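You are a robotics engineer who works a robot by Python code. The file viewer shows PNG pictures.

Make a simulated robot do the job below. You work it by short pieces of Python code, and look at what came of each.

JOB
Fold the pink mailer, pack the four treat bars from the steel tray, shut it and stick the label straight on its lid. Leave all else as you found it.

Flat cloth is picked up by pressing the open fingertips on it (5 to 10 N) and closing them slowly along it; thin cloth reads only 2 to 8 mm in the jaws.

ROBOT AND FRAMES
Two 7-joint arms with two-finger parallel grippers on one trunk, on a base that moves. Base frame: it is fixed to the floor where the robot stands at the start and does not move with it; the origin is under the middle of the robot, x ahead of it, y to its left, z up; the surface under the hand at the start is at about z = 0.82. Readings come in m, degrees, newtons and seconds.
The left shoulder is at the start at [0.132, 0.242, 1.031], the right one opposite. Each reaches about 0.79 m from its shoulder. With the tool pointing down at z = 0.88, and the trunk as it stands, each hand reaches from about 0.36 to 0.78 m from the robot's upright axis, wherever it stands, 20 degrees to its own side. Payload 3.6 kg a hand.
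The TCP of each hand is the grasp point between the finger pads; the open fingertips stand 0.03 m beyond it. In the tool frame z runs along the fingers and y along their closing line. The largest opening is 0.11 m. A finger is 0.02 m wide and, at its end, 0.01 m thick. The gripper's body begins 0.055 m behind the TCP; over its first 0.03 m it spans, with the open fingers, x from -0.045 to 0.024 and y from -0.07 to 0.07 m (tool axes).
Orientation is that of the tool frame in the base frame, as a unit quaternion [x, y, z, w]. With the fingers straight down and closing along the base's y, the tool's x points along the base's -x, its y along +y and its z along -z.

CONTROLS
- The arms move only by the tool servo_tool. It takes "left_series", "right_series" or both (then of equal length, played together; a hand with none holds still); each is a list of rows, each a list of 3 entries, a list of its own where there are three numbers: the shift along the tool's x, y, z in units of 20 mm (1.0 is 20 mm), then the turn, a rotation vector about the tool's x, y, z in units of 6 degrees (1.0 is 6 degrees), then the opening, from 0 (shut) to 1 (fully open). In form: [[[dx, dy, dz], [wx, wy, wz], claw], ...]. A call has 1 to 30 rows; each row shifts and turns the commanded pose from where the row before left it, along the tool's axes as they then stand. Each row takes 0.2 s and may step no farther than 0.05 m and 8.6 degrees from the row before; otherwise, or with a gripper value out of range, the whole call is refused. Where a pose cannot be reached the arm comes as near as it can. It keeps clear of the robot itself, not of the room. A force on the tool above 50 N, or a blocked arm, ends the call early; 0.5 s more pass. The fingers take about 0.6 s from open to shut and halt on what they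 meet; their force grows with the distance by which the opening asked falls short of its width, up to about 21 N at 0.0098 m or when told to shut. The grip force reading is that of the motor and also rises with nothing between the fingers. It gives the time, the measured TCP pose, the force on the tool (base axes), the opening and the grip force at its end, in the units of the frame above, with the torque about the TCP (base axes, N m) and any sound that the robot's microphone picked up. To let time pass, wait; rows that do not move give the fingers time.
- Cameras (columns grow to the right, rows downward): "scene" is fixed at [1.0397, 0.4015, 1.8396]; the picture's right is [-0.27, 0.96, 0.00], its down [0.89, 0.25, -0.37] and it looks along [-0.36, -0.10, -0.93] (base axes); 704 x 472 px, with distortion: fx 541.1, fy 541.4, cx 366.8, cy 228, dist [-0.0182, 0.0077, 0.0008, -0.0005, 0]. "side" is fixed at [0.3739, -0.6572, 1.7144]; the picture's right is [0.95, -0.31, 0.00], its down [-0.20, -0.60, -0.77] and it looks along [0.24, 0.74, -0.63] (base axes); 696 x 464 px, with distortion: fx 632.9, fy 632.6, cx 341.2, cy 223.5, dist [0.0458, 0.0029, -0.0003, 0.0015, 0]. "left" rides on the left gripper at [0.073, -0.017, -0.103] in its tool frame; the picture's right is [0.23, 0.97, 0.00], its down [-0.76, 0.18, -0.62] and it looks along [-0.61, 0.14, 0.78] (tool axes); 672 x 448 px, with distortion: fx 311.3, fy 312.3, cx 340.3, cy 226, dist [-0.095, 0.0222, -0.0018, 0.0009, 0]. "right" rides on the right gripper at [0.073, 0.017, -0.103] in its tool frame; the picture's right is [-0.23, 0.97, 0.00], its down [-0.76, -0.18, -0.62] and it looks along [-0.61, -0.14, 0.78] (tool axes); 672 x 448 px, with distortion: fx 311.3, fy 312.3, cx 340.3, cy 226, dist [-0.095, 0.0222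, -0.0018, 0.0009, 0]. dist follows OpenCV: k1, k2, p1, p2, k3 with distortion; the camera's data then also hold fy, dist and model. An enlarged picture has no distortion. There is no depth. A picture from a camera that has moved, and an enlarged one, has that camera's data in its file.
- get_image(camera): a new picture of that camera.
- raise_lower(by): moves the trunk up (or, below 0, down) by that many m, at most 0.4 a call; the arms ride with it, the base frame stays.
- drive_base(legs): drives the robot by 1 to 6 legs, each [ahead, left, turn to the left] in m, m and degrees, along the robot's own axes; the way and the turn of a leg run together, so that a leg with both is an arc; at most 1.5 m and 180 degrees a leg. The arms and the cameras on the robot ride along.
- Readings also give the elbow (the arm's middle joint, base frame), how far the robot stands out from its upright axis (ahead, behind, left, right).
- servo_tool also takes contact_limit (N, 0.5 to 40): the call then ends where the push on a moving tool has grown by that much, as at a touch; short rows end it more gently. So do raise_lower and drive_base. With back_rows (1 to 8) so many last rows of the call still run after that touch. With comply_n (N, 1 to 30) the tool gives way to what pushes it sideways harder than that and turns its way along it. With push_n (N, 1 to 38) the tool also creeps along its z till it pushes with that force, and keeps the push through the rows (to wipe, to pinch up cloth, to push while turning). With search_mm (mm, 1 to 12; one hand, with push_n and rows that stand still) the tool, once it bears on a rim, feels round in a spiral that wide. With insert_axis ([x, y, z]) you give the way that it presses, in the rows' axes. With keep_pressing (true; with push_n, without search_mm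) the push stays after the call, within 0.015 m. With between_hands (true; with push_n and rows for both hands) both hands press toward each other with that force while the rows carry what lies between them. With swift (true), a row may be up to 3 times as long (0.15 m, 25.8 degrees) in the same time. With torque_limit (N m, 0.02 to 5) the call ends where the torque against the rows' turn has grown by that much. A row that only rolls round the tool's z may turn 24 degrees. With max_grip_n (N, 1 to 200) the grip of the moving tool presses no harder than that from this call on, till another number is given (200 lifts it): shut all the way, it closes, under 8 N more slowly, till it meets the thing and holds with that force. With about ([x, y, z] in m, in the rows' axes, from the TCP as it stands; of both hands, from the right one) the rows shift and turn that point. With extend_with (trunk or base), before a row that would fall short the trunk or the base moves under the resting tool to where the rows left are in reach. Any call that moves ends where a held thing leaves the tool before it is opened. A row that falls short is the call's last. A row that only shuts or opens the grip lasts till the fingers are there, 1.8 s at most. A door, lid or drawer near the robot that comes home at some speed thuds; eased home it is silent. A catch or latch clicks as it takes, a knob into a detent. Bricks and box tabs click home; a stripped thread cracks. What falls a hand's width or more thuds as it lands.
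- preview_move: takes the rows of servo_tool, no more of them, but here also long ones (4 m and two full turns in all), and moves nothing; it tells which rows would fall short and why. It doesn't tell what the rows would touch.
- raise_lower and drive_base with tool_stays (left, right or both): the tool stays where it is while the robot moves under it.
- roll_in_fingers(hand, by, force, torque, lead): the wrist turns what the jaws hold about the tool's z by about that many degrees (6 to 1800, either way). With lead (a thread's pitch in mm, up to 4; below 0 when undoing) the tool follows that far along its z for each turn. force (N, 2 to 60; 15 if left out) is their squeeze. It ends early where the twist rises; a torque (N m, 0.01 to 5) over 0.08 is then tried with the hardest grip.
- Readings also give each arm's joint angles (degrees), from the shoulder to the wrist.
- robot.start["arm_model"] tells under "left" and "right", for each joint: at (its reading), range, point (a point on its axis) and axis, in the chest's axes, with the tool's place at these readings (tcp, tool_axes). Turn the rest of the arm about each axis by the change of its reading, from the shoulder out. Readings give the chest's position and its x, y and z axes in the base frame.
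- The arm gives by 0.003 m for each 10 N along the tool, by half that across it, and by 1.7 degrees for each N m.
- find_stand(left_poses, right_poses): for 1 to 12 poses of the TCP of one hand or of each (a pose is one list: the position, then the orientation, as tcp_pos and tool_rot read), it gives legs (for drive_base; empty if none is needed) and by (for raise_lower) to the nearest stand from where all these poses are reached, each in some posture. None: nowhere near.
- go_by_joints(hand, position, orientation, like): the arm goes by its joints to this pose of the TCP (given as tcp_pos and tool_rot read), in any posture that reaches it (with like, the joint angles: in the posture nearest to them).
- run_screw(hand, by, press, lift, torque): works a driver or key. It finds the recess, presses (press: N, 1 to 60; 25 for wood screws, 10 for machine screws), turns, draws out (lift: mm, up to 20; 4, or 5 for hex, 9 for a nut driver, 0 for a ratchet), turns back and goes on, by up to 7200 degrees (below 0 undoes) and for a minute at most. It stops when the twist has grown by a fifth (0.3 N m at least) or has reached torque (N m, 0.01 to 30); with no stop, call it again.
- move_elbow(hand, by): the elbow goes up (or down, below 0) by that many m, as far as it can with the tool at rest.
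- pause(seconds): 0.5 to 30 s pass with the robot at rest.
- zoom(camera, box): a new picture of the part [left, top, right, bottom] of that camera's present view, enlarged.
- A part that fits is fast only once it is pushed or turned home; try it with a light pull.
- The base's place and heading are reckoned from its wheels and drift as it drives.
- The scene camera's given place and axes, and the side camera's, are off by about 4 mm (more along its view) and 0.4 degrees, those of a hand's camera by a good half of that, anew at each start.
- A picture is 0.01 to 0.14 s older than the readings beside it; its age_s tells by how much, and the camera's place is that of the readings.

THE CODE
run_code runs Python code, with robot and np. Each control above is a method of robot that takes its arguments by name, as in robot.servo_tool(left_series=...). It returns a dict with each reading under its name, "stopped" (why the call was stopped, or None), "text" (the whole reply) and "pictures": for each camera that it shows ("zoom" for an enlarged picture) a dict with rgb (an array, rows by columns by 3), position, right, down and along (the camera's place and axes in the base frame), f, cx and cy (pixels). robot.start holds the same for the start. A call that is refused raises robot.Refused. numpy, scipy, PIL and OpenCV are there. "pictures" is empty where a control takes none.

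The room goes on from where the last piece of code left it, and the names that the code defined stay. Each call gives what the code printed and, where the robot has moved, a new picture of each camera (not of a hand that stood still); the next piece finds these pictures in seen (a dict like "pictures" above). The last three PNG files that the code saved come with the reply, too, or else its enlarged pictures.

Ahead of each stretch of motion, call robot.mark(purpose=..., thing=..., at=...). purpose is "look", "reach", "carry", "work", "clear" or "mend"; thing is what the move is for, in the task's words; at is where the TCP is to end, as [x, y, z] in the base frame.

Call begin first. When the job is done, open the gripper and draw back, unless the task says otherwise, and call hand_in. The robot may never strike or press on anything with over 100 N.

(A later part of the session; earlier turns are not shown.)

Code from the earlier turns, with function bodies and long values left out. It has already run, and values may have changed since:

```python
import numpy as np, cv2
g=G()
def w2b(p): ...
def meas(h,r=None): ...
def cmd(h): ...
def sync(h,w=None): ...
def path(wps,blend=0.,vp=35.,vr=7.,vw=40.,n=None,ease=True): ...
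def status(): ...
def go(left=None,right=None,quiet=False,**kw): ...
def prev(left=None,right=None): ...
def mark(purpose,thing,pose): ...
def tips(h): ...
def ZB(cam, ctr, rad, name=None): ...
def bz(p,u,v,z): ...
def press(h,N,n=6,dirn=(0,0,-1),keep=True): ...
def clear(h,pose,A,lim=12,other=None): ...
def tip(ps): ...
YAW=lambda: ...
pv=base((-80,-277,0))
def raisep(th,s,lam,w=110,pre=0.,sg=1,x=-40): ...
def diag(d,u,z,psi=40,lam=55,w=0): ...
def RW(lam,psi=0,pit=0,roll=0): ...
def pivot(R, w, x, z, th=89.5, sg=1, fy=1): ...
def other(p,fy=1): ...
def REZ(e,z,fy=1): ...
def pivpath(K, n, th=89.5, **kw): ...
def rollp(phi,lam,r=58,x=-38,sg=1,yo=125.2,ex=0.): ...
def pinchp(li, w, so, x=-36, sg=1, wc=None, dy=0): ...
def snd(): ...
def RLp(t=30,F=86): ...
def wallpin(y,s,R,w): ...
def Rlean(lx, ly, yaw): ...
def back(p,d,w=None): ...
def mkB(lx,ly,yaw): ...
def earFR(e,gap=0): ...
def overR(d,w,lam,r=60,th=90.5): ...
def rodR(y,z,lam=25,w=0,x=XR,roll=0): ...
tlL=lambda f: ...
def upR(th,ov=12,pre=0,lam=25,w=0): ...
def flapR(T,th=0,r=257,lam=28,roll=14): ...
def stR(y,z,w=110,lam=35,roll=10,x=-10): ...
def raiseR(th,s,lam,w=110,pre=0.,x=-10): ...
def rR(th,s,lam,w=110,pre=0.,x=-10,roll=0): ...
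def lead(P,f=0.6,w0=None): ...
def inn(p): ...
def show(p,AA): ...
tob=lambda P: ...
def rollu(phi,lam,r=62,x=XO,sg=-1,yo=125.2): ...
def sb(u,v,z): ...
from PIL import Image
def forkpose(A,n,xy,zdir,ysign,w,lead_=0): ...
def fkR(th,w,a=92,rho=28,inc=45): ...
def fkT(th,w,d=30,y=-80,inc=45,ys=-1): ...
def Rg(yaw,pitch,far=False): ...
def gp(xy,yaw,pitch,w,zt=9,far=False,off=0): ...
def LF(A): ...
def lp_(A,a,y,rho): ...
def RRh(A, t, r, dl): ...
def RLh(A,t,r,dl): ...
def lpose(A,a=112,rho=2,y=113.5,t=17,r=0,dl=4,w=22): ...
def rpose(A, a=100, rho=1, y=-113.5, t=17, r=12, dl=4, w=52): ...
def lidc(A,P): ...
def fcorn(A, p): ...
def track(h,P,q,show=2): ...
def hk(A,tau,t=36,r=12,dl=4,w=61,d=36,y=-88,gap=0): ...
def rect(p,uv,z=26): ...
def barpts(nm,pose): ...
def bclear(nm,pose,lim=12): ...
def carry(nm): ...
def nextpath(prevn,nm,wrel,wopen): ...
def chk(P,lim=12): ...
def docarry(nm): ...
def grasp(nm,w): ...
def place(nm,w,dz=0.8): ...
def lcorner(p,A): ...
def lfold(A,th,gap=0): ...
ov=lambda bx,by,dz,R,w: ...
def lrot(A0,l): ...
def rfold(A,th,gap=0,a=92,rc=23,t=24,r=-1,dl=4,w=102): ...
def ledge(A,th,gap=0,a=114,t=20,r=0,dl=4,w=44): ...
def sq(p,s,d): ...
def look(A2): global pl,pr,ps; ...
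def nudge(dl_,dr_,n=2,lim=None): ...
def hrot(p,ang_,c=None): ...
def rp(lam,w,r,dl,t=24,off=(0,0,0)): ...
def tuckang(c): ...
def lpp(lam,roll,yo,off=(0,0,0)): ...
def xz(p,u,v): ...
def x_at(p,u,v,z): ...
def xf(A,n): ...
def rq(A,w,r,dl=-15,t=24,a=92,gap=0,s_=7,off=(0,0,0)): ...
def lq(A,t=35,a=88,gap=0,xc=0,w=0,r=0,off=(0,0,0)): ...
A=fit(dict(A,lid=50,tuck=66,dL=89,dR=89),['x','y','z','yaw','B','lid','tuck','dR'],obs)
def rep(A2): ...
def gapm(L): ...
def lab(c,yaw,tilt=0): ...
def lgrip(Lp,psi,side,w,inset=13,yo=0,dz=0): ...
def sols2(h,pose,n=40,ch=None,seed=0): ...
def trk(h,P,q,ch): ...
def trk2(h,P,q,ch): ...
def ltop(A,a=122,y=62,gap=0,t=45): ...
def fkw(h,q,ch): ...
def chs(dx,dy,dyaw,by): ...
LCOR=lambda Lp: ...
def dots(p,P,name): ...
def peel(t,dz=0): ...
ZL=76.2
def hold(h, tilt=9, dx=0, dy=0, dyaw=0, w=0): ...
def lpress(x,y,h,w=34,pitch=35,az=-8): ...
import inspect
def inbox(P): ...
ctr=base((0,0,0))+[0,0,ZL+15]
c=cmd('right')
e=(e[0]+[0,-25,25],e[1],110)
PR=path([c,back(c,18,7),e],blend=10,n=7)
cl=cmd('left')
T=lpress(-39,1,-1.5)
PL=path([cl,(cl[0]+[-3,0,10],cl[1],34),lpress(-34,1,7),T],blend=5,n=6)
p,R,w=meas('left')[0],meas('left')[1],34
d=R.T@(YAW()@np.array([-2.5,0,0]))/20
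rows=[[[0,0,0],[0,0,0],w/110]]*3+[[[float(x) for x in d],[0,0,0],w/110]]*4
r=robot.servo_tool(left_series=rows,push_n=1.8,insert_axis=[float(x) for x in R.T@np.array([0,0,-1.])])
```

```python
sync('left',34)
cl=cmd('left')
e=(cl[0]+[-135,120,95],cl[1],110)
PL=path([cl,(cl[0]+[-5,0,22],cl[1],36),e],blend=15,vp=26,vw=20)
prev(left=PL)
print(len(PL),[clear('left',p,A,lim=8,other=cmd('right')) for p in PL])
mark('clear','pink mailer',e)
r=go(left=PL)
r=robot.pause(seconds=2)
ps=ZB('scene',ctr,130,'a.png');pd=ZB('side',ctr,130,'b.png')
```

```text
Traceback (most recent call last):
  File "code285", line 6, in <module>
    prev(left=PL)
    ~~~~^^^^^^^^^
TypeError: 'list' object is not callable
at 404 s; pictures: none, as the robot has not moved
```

```python
import dis
print(type(prev),type(rows))
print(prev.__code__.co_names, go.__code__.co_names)
dis.dis(prev)
dis.dis(go)
```

```text
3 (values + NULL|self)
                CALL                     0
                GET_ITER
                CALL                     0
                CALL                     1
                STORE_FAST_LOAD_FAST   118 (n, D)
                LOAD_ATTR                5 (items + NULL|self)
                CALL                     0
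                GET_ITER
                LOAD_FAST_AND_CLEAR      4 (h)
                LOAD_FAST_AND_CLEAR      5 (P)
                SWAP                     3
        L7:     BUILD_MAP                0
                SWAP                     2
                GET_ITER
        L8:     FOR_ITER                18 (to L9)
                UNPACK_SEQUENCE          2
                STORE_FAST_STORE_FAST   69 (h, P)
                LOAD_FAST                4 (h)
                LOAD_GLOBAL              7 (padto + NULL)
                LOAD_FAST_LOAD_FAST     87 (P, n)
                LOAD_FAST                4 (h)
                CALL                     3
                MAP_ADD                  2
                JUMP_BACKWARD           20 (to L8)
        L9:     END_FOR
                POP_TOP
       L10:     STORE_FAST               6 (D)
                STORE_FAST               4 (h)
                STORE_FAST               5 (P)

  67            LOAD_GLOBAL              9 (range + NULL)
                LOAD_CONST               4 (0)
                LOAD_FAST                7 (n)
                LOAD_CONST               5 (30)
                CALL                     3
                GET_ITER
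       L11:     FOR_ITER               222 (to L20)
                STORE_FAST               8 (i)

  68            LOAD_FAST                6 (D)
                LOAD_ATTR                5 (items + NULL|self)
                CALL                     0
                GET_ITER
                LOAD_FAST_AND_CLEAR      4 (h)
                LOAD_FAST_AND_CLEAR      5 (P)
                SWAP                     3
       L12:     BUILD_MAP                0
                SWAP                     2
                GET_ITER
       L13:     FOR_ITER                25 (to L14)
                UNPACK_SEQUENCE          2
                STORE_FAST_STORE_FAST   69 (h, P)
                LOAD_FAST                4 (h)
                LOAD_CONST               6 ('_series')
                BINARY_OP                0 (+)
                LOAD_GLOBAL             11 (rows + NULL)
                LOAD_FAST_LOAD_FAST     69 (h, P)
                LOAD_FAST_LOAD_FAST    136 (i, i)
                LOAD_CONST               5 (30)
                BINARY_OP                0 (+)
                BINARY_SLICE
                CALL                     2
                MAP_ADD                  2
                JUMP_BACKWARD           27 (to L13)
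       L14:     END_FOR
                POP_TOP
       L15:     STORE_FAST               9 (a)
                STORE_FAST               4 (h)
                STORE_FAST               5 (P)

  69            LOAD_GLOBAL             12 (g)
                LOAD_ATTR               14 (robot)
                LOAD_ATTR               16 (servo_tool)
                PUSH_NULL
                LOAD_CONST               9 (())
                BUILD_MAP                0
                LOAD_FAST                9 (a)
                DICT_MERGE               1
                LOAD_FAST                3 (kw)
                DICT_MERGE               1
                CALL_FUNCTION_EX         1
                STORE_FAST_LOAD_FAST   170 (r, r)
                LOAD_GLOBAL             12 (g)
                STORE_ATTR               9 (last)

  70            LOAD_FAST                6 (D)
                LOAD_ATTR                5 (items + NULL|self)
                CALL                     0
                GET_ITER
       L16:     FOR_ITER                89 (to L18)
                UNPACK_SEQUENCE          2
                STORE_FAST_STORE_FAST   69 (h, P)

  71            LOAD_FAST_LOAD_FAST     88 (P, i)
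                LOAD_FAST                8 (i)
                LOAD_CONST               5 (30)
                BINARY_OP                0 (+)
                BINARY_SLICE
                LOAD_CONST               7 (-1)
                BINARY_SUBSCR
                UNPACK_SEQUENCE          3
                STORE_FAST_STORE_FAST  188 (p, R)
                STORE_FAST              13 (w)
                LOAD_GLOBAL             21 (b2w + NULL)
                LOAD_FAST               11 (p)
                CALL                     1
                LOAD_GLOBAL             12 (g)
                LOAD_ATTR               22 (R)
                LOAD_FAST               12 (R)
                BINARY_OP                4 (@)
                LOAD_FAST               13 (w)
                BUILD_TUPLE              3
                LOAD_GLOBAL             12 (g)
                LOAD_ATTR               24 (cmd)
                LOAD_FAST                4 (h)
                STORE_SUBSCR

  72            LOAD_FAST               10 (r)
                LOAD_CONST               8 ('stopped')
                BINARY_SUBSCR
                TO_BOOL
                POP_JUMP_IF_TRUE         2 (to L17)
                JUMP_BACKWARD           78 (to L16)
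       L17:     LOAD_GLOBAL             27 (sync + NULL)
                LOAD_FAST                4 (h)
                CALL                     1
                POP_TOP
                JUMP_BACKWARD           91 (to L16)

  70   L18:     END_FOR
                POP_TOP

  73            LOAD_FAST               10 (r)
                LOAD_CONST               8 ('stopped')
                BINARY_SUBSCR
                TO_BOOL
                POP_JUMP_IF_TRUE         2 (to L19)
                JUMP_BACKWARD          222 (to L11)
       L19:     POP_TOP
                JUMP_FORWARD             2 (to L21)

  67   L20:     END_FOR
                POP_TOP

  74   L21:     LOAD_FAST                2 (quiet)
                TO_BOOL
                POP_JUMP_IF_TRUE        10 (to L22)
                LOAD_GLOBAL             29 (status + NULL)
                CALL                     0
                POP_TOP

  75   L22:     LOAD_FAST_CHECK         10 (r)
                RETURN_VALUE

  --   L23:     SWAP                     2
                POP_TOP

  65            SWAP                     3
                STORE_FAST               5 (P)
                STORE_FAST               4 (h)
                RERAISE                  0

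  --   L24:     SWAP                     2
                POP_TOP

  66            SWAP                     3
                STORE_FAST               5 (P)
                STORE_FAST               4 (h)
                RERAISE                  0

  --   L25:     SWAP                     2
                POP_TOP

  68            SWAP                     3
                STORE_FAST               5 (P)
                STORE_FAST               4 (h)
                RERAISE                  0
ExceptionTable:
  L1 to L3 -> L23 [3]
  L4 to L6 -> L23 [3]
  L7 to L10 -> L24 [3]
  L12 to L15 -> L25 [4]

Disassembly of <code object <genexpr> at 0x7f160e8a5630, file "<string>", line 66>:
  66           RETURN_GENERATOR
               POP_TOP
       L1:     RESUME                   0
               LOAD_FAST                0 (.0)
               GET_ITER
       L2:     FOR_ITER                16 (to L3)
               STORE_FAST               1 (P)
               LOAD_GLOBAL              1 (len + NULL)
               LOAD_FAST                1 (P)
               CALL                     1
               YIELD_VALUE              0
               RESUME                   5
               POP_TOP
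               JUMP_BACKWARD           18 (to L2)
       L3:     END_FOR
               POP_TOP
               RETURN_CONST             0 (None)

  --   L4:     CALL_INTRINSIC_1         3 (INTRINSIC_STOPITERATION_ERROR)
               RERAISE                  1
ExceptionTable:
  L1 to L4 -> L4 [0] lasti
at 404 s; pictures: none, as the robot has not moved
```

```python
from scipy.spatial.transform import Rotation as _Ro
def rows(h,P):
    p0,R0,_=cmd(h);out=[]
    for p1,R1,w1 in P:
        dd=R0.T@(np.array(p1)-p0)/20;rv=np.degrees(_Ro.from_matrix(R0.T@R1).as_rotvec())/6
        out.append([[float(x) for x in dd],[float(x) for x in rv],float(np.clip(w1/110,0,1))]);p0,R0=np.array(p1),R1
    return out
print(cmd('left')[0],meas('left')[0])
for x in rows('left',PL): print(np.round(x[0],2),np.round(x[1],2),round(x[2],2))
print([(p[0]-cmd('left')[0]).round().tolist() for p in PL])
prev(left=PL)
print(len(PL),[clear('left',p,A,lim=8,other=cmd('right')) for p in PL])
```

```text
[-33.1379  25.9198 103.3   ] [-33.1379  25.9198 103.3   ]
[ 0.25  0.01 -0.63] [0. 0. 0.] 0.32
[-0.18 -0.47 -1.08] [0. 0. 0.] 0.39
[-0.49 -0.67 -0.92] [0. 0. 0.] 0.48
[-0.49 -0.67 -0.92] [0. 0. 0.] 0.56
[-0.49 -0.67 -0.92] [0. 0. 0.] 0.65
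[-0.49 -0.67 -0.92] [0. 0. 0.] 0.74
[-0.49 -0.67 -0.92] [0. 0. 0.] 0.83
[-0.49 -0.67 -0.92] [0. 0. 0.] 0.91
[-0.35 -0.47 -0.64] [0. 0. 0.] 0.97
[-0.15 -0.2  -0.28] [0. 0. 0.] 1.0
[[-3.0, 0.0, 13.0], [-17.0, 11.0, 29.0], [-34.0, 27.0, 38.0], [-51.0, 42.0, 48.0], [-68.0, 58.0, 57.0], [-85.0, 73.0, 67.0], [-101.0, 89.0, 76.0], [-118.0, 104.0, 86.0], [-130.0, 115.0, 92.0], [-135.0, 120.0, 95.0]]
preview: every row is in reach
10 [{}, {}, {}, {}, {}, {}, {}, {}, {}, {}]
at 404 s; pictures: scene, side
```

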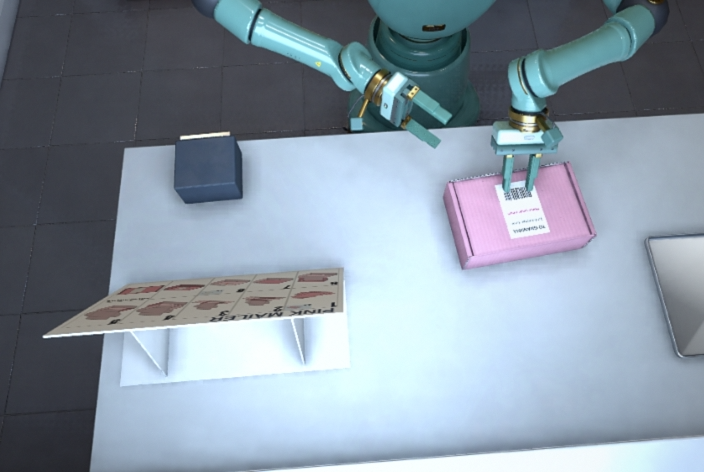

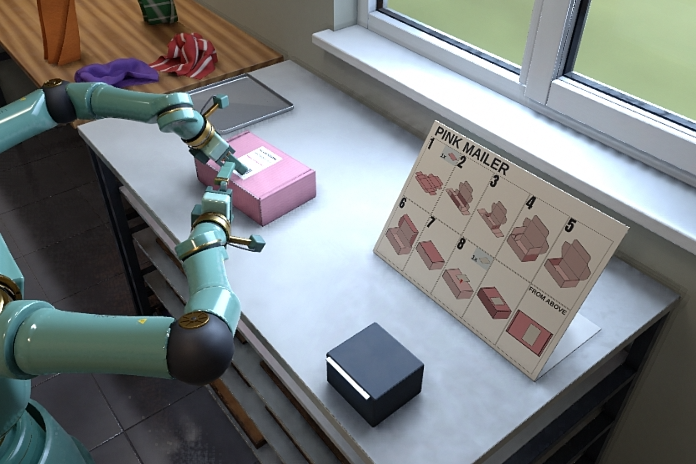

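```python
mark('clear','pink mailer',e)
r=go(left=PL)
r=robot.pause(seconds=2)
ps=ZB('scene',ctr,130,'a.png');pd=ZB('side',ctr,130,'b.png')
```

```text
left tcp [-168.5  146.3  200.1] err [-0.4  0.4  1.8] rot err [-0.2  0.1 -0.2] F,T [ 0.3 -1.5  0.5] [ 0.01 -0.03  0.02] w 0.11 0.0 q [124.3, 48.8, -79.5, 122.1, -138.8, 112.4, 33.6] elb [-346.  432.  280.]
right tcp [-149.2 -126.1  141.3] err [ 2.  -0.3 -0.1] rot err [ 0.1  0.2 -0.3] F,T [ 0.2 -0.2  1.2] [ 0.02 -0.04  0.04] w 0.1097 0.0 q [119.7, 52.2, -113.4, 122.8, -16.8, -25.7, 38.4] elb [-431. -492.  244.]
t 406.3 stopped None chest [-620.   -2.  218.] ["left joints allow a turn about the tool's z of: [220.0, -160.0]"]
at 408 s; pictures: scene, left, side, a.png, b.png
```

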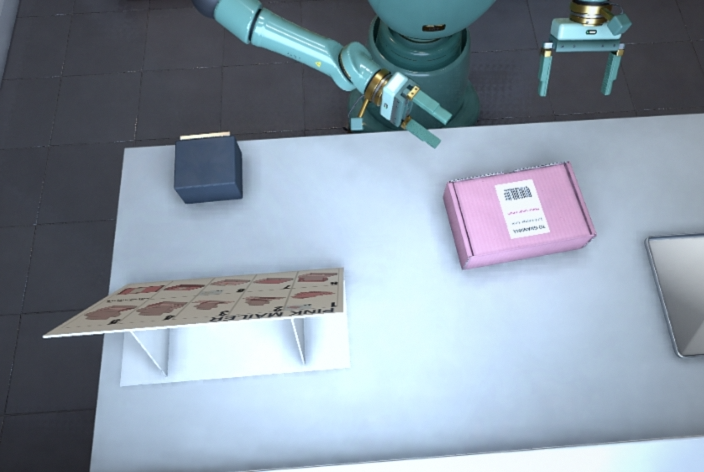

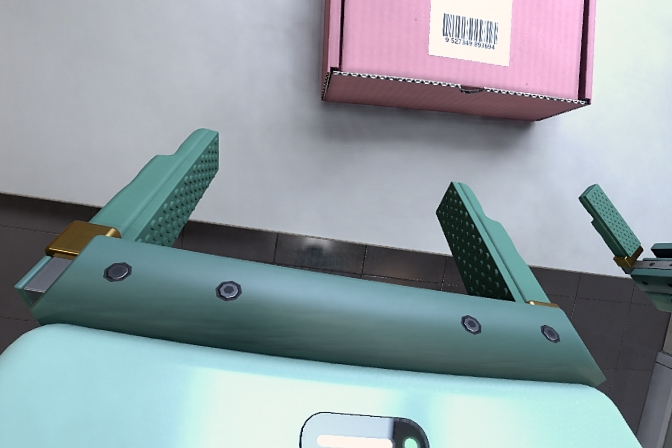

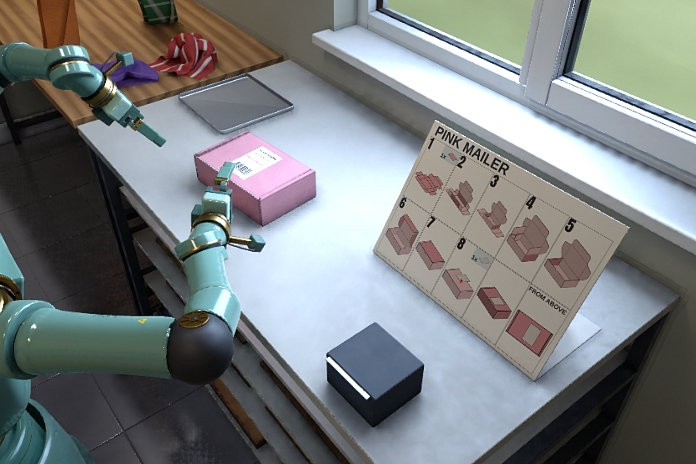

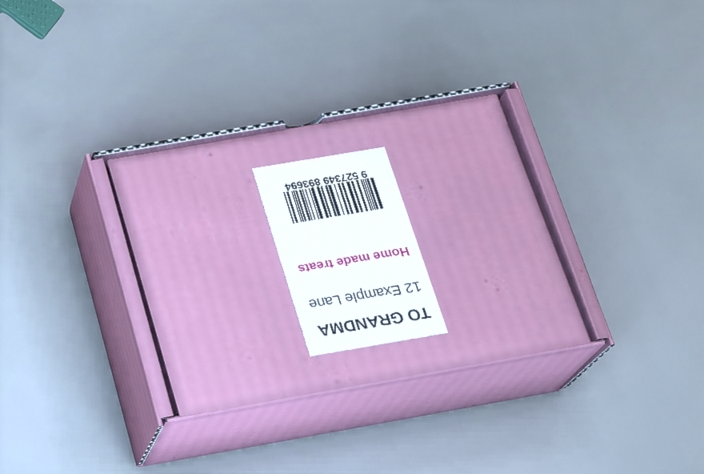

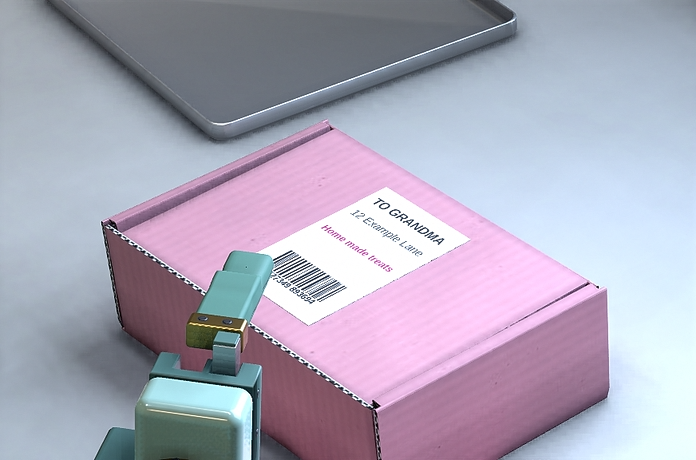

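```python
def zl(x): return ZL-5*(77-x)/154
Q={k:inbox(bz(ps,u,v,zl(x))) for k,(u,v,x) in dict(nR=(252,168,-57),nL=(385,147,-57),fL=(448,332.5,57),fR=(310,356,57),lidFR=(108,160,-74),lidFL=(499,95,-74),lidBR=(177,415,77),lidBL=(591,342,77)).items()}
for k in Q: print(k,Q[k].round(1))
ang=lambda a,b:np.degrees(np.arctan2(*(Q[b]-Q[a])[[1,0]]))
print('label',ang('nR','fR'),ang('nL','fL'),'lid',ang('lidFR','lidBR'),ang('lidFL','lidBL'))
print('centres',np.mean([Q[k] for k in('nR','nL','fL','fR')],0).round(1),np.mean([Q[k] for k in Q if k[:3]=='lid'],0).round(1))
for cam,nm in(('scene','a.png'),('side','b.png')):
    s0=np.asarray(robot.start['pictures'][cam]['rgb']).astype(np.uint8);s1=np.asarray(robot.get_image(camera=cam)['pictures'][cam]['rgb']).astype(np.uint8)
    Image.fromarray(np.hstack([s0,s1])).save(nm)
```

```text
nR [-59.1 -35.6  -4.4]
nL [-58.3  40.7  -4.4]
fL [55.8 39.8 -0.6]
fR [ 55.5 -36.2  -0.6]
lidFR [ -78.6 -112.7   -4.9]
lidFL [-78.5 113.8  -4.9]
lidBR [  75.  -114.1    0. ]
lidBL [ 75.  112.7   0. ]
label -0.30017515412435414 -0.44640123784867686 lid -0.5167080663899039 -0.40424320972388017
centres [-1.5  2.2 -2.5] [-1.8 -0.1 -2.5]
at 408 s; pictures: a.png, b.png
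```

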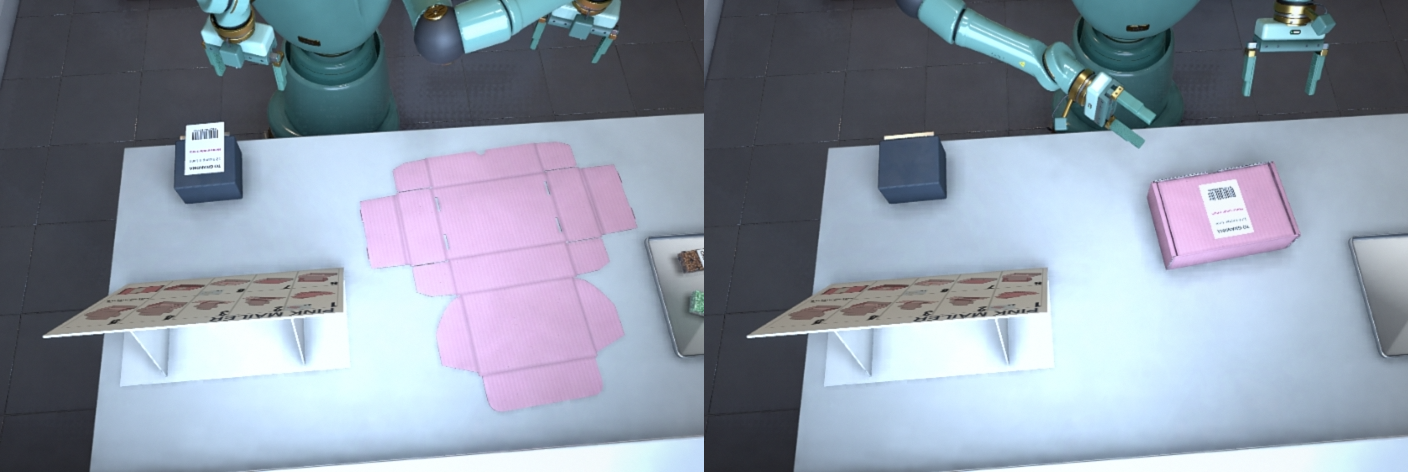

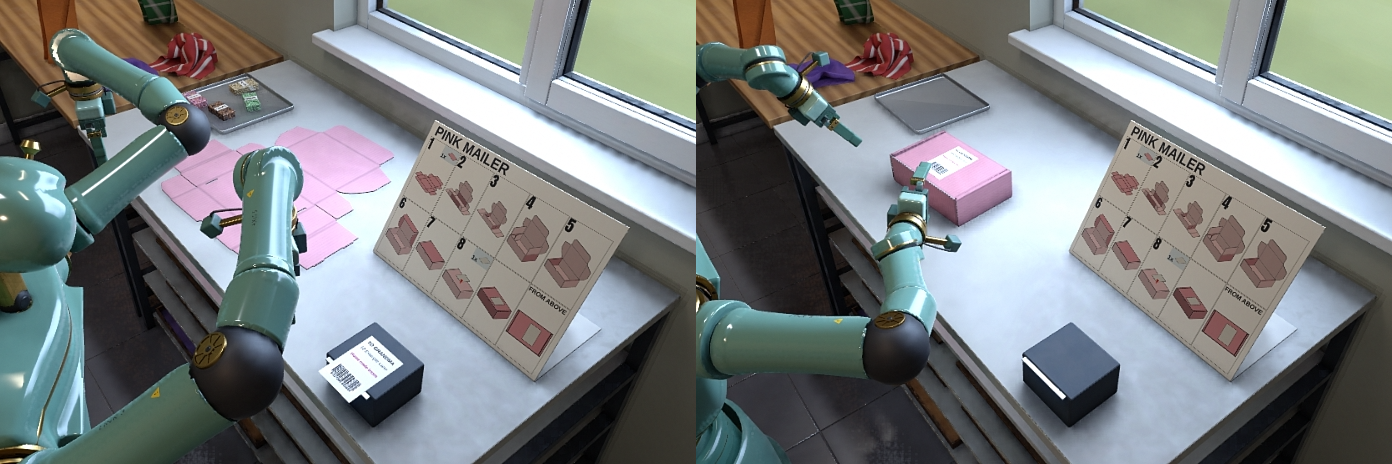

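```python
c=cmd('right')
e2=(c[0]+[-55,-60,50],c[1],110)
PR=path([c,e2],vp=24)
pv=robot.preview_move(right_series=rows('right',PR));print(pv['text'][:120])
if 'every row is in reach' in pv['text']:
    mark('clear','pink mailer',e2)
    r=go(right=PR)
ps=ZB('scene',ctr,130,'a.png');pd=ZB('side',ctr,130,'b.png')
```

```text
Traceback (most recent call last):
  File "code290", line 4, in <module>
    PR=path([c,e2],vp=24)
  File "code289", line 5, in <lambda>
    ang=lambda a,b:np.degrees(np.arctan2(*(Q[b]-Q[a])[[1,0]]))
                                           ~^^^
TypeError: unhashable type: 'numpy.ndarray'
at 408 s; pictures: none, as the robot has not moved
```

```python
c=cmd('right');dv=np.array([-55,-60,50.])
PR=[(c[0]+dv*f,c[1],110) for f in (0.13,0.38,0.65,0.88,1.0)]
pv=robot.preview_move(right_series=rows('right',PR));print(pv['text'][:120])
if 'every row is in reach' in pv['text']:
    mark('clear','pink mailer',PR[-1])
    r=go(right=PR)
ps=ZB('scene',ctr,130,'a.png');pd=ZB('side',ctr,130,'b.png')
```

```text
every row is in reach
left tcp [-168.3  146.1  199.8] err [-0.2  0.2  1.5] rot err [-0.2  0.1 -0.1] F,T [ 0.1  0.3 -0.1] [ 0.03 -0.01 -0.04] w 0.11 0.0 q [124.3, 48.7, -79.5, 122.0, -138.8, 112.4, 33.5] elb [-344.  433.  280.]
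right tcp [-205.2 -187.   190.1] err [ 1.  -1.2 -1.3] rot err [ 0.1  0.2 -0.3] F,T [ 1.   0.4 -0.2] [-0.    0.01 -0.03] w 0.1097 0.1 q [137.9, 68.8, -123.2, 134.0, -8.5, -15.6, 28.5] elb [-524. -535.  264.]
t 409.7 stopped None chest [-620.   -2.  218.] ["right joints allow a turn about the tool's z of: [230.0, -240.0]"]
at 410 s; pictures: scene, right, side, a.png, b.png
```

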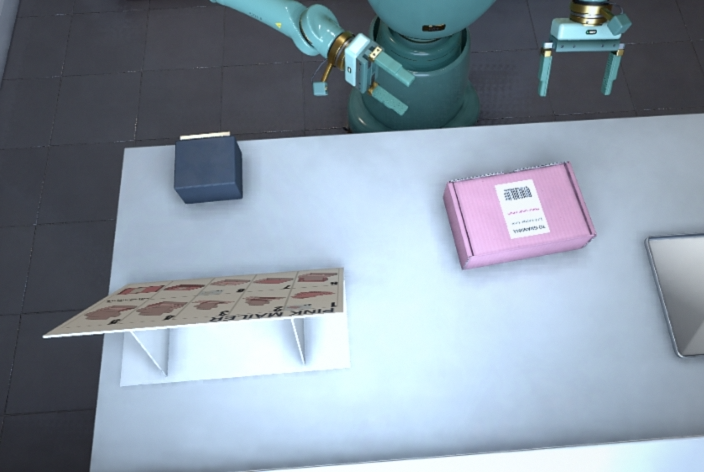

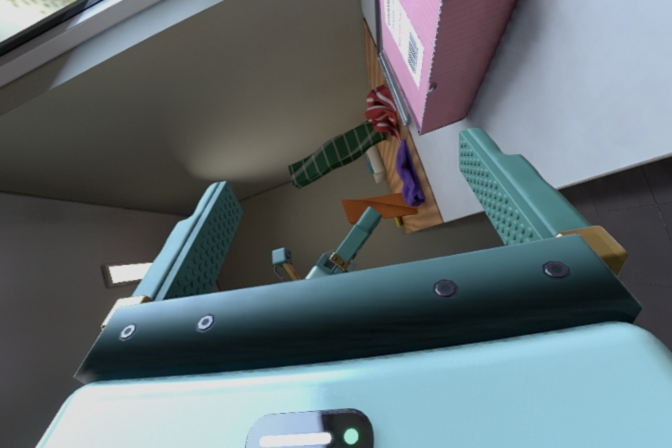

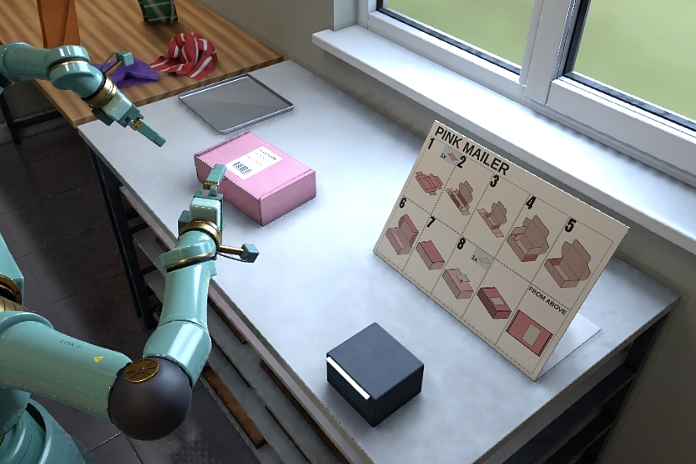

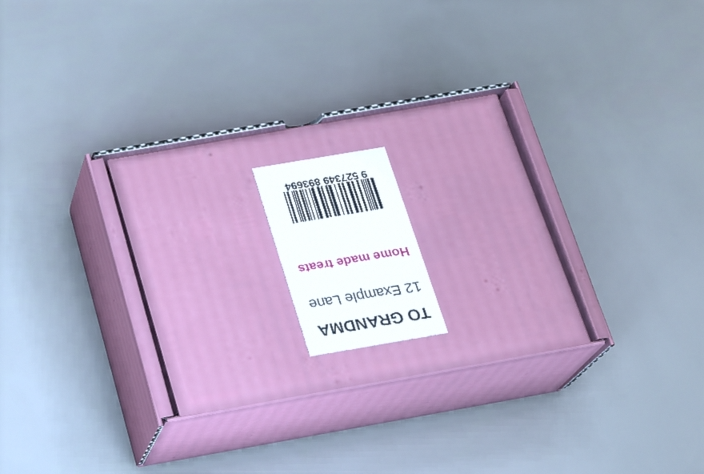

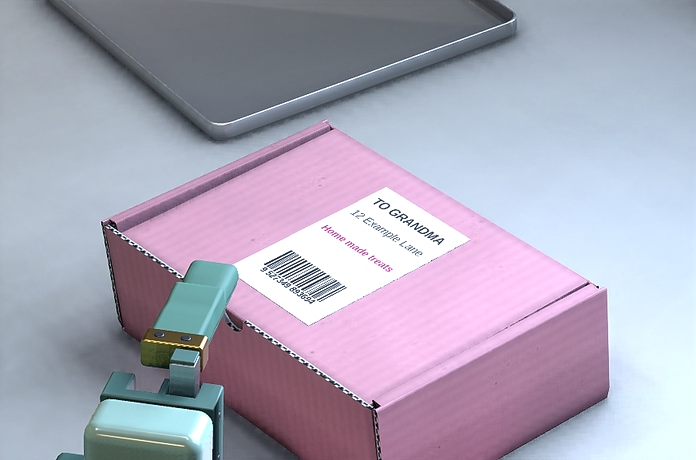

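Request:
hand_in()

```text
Handed in.
```

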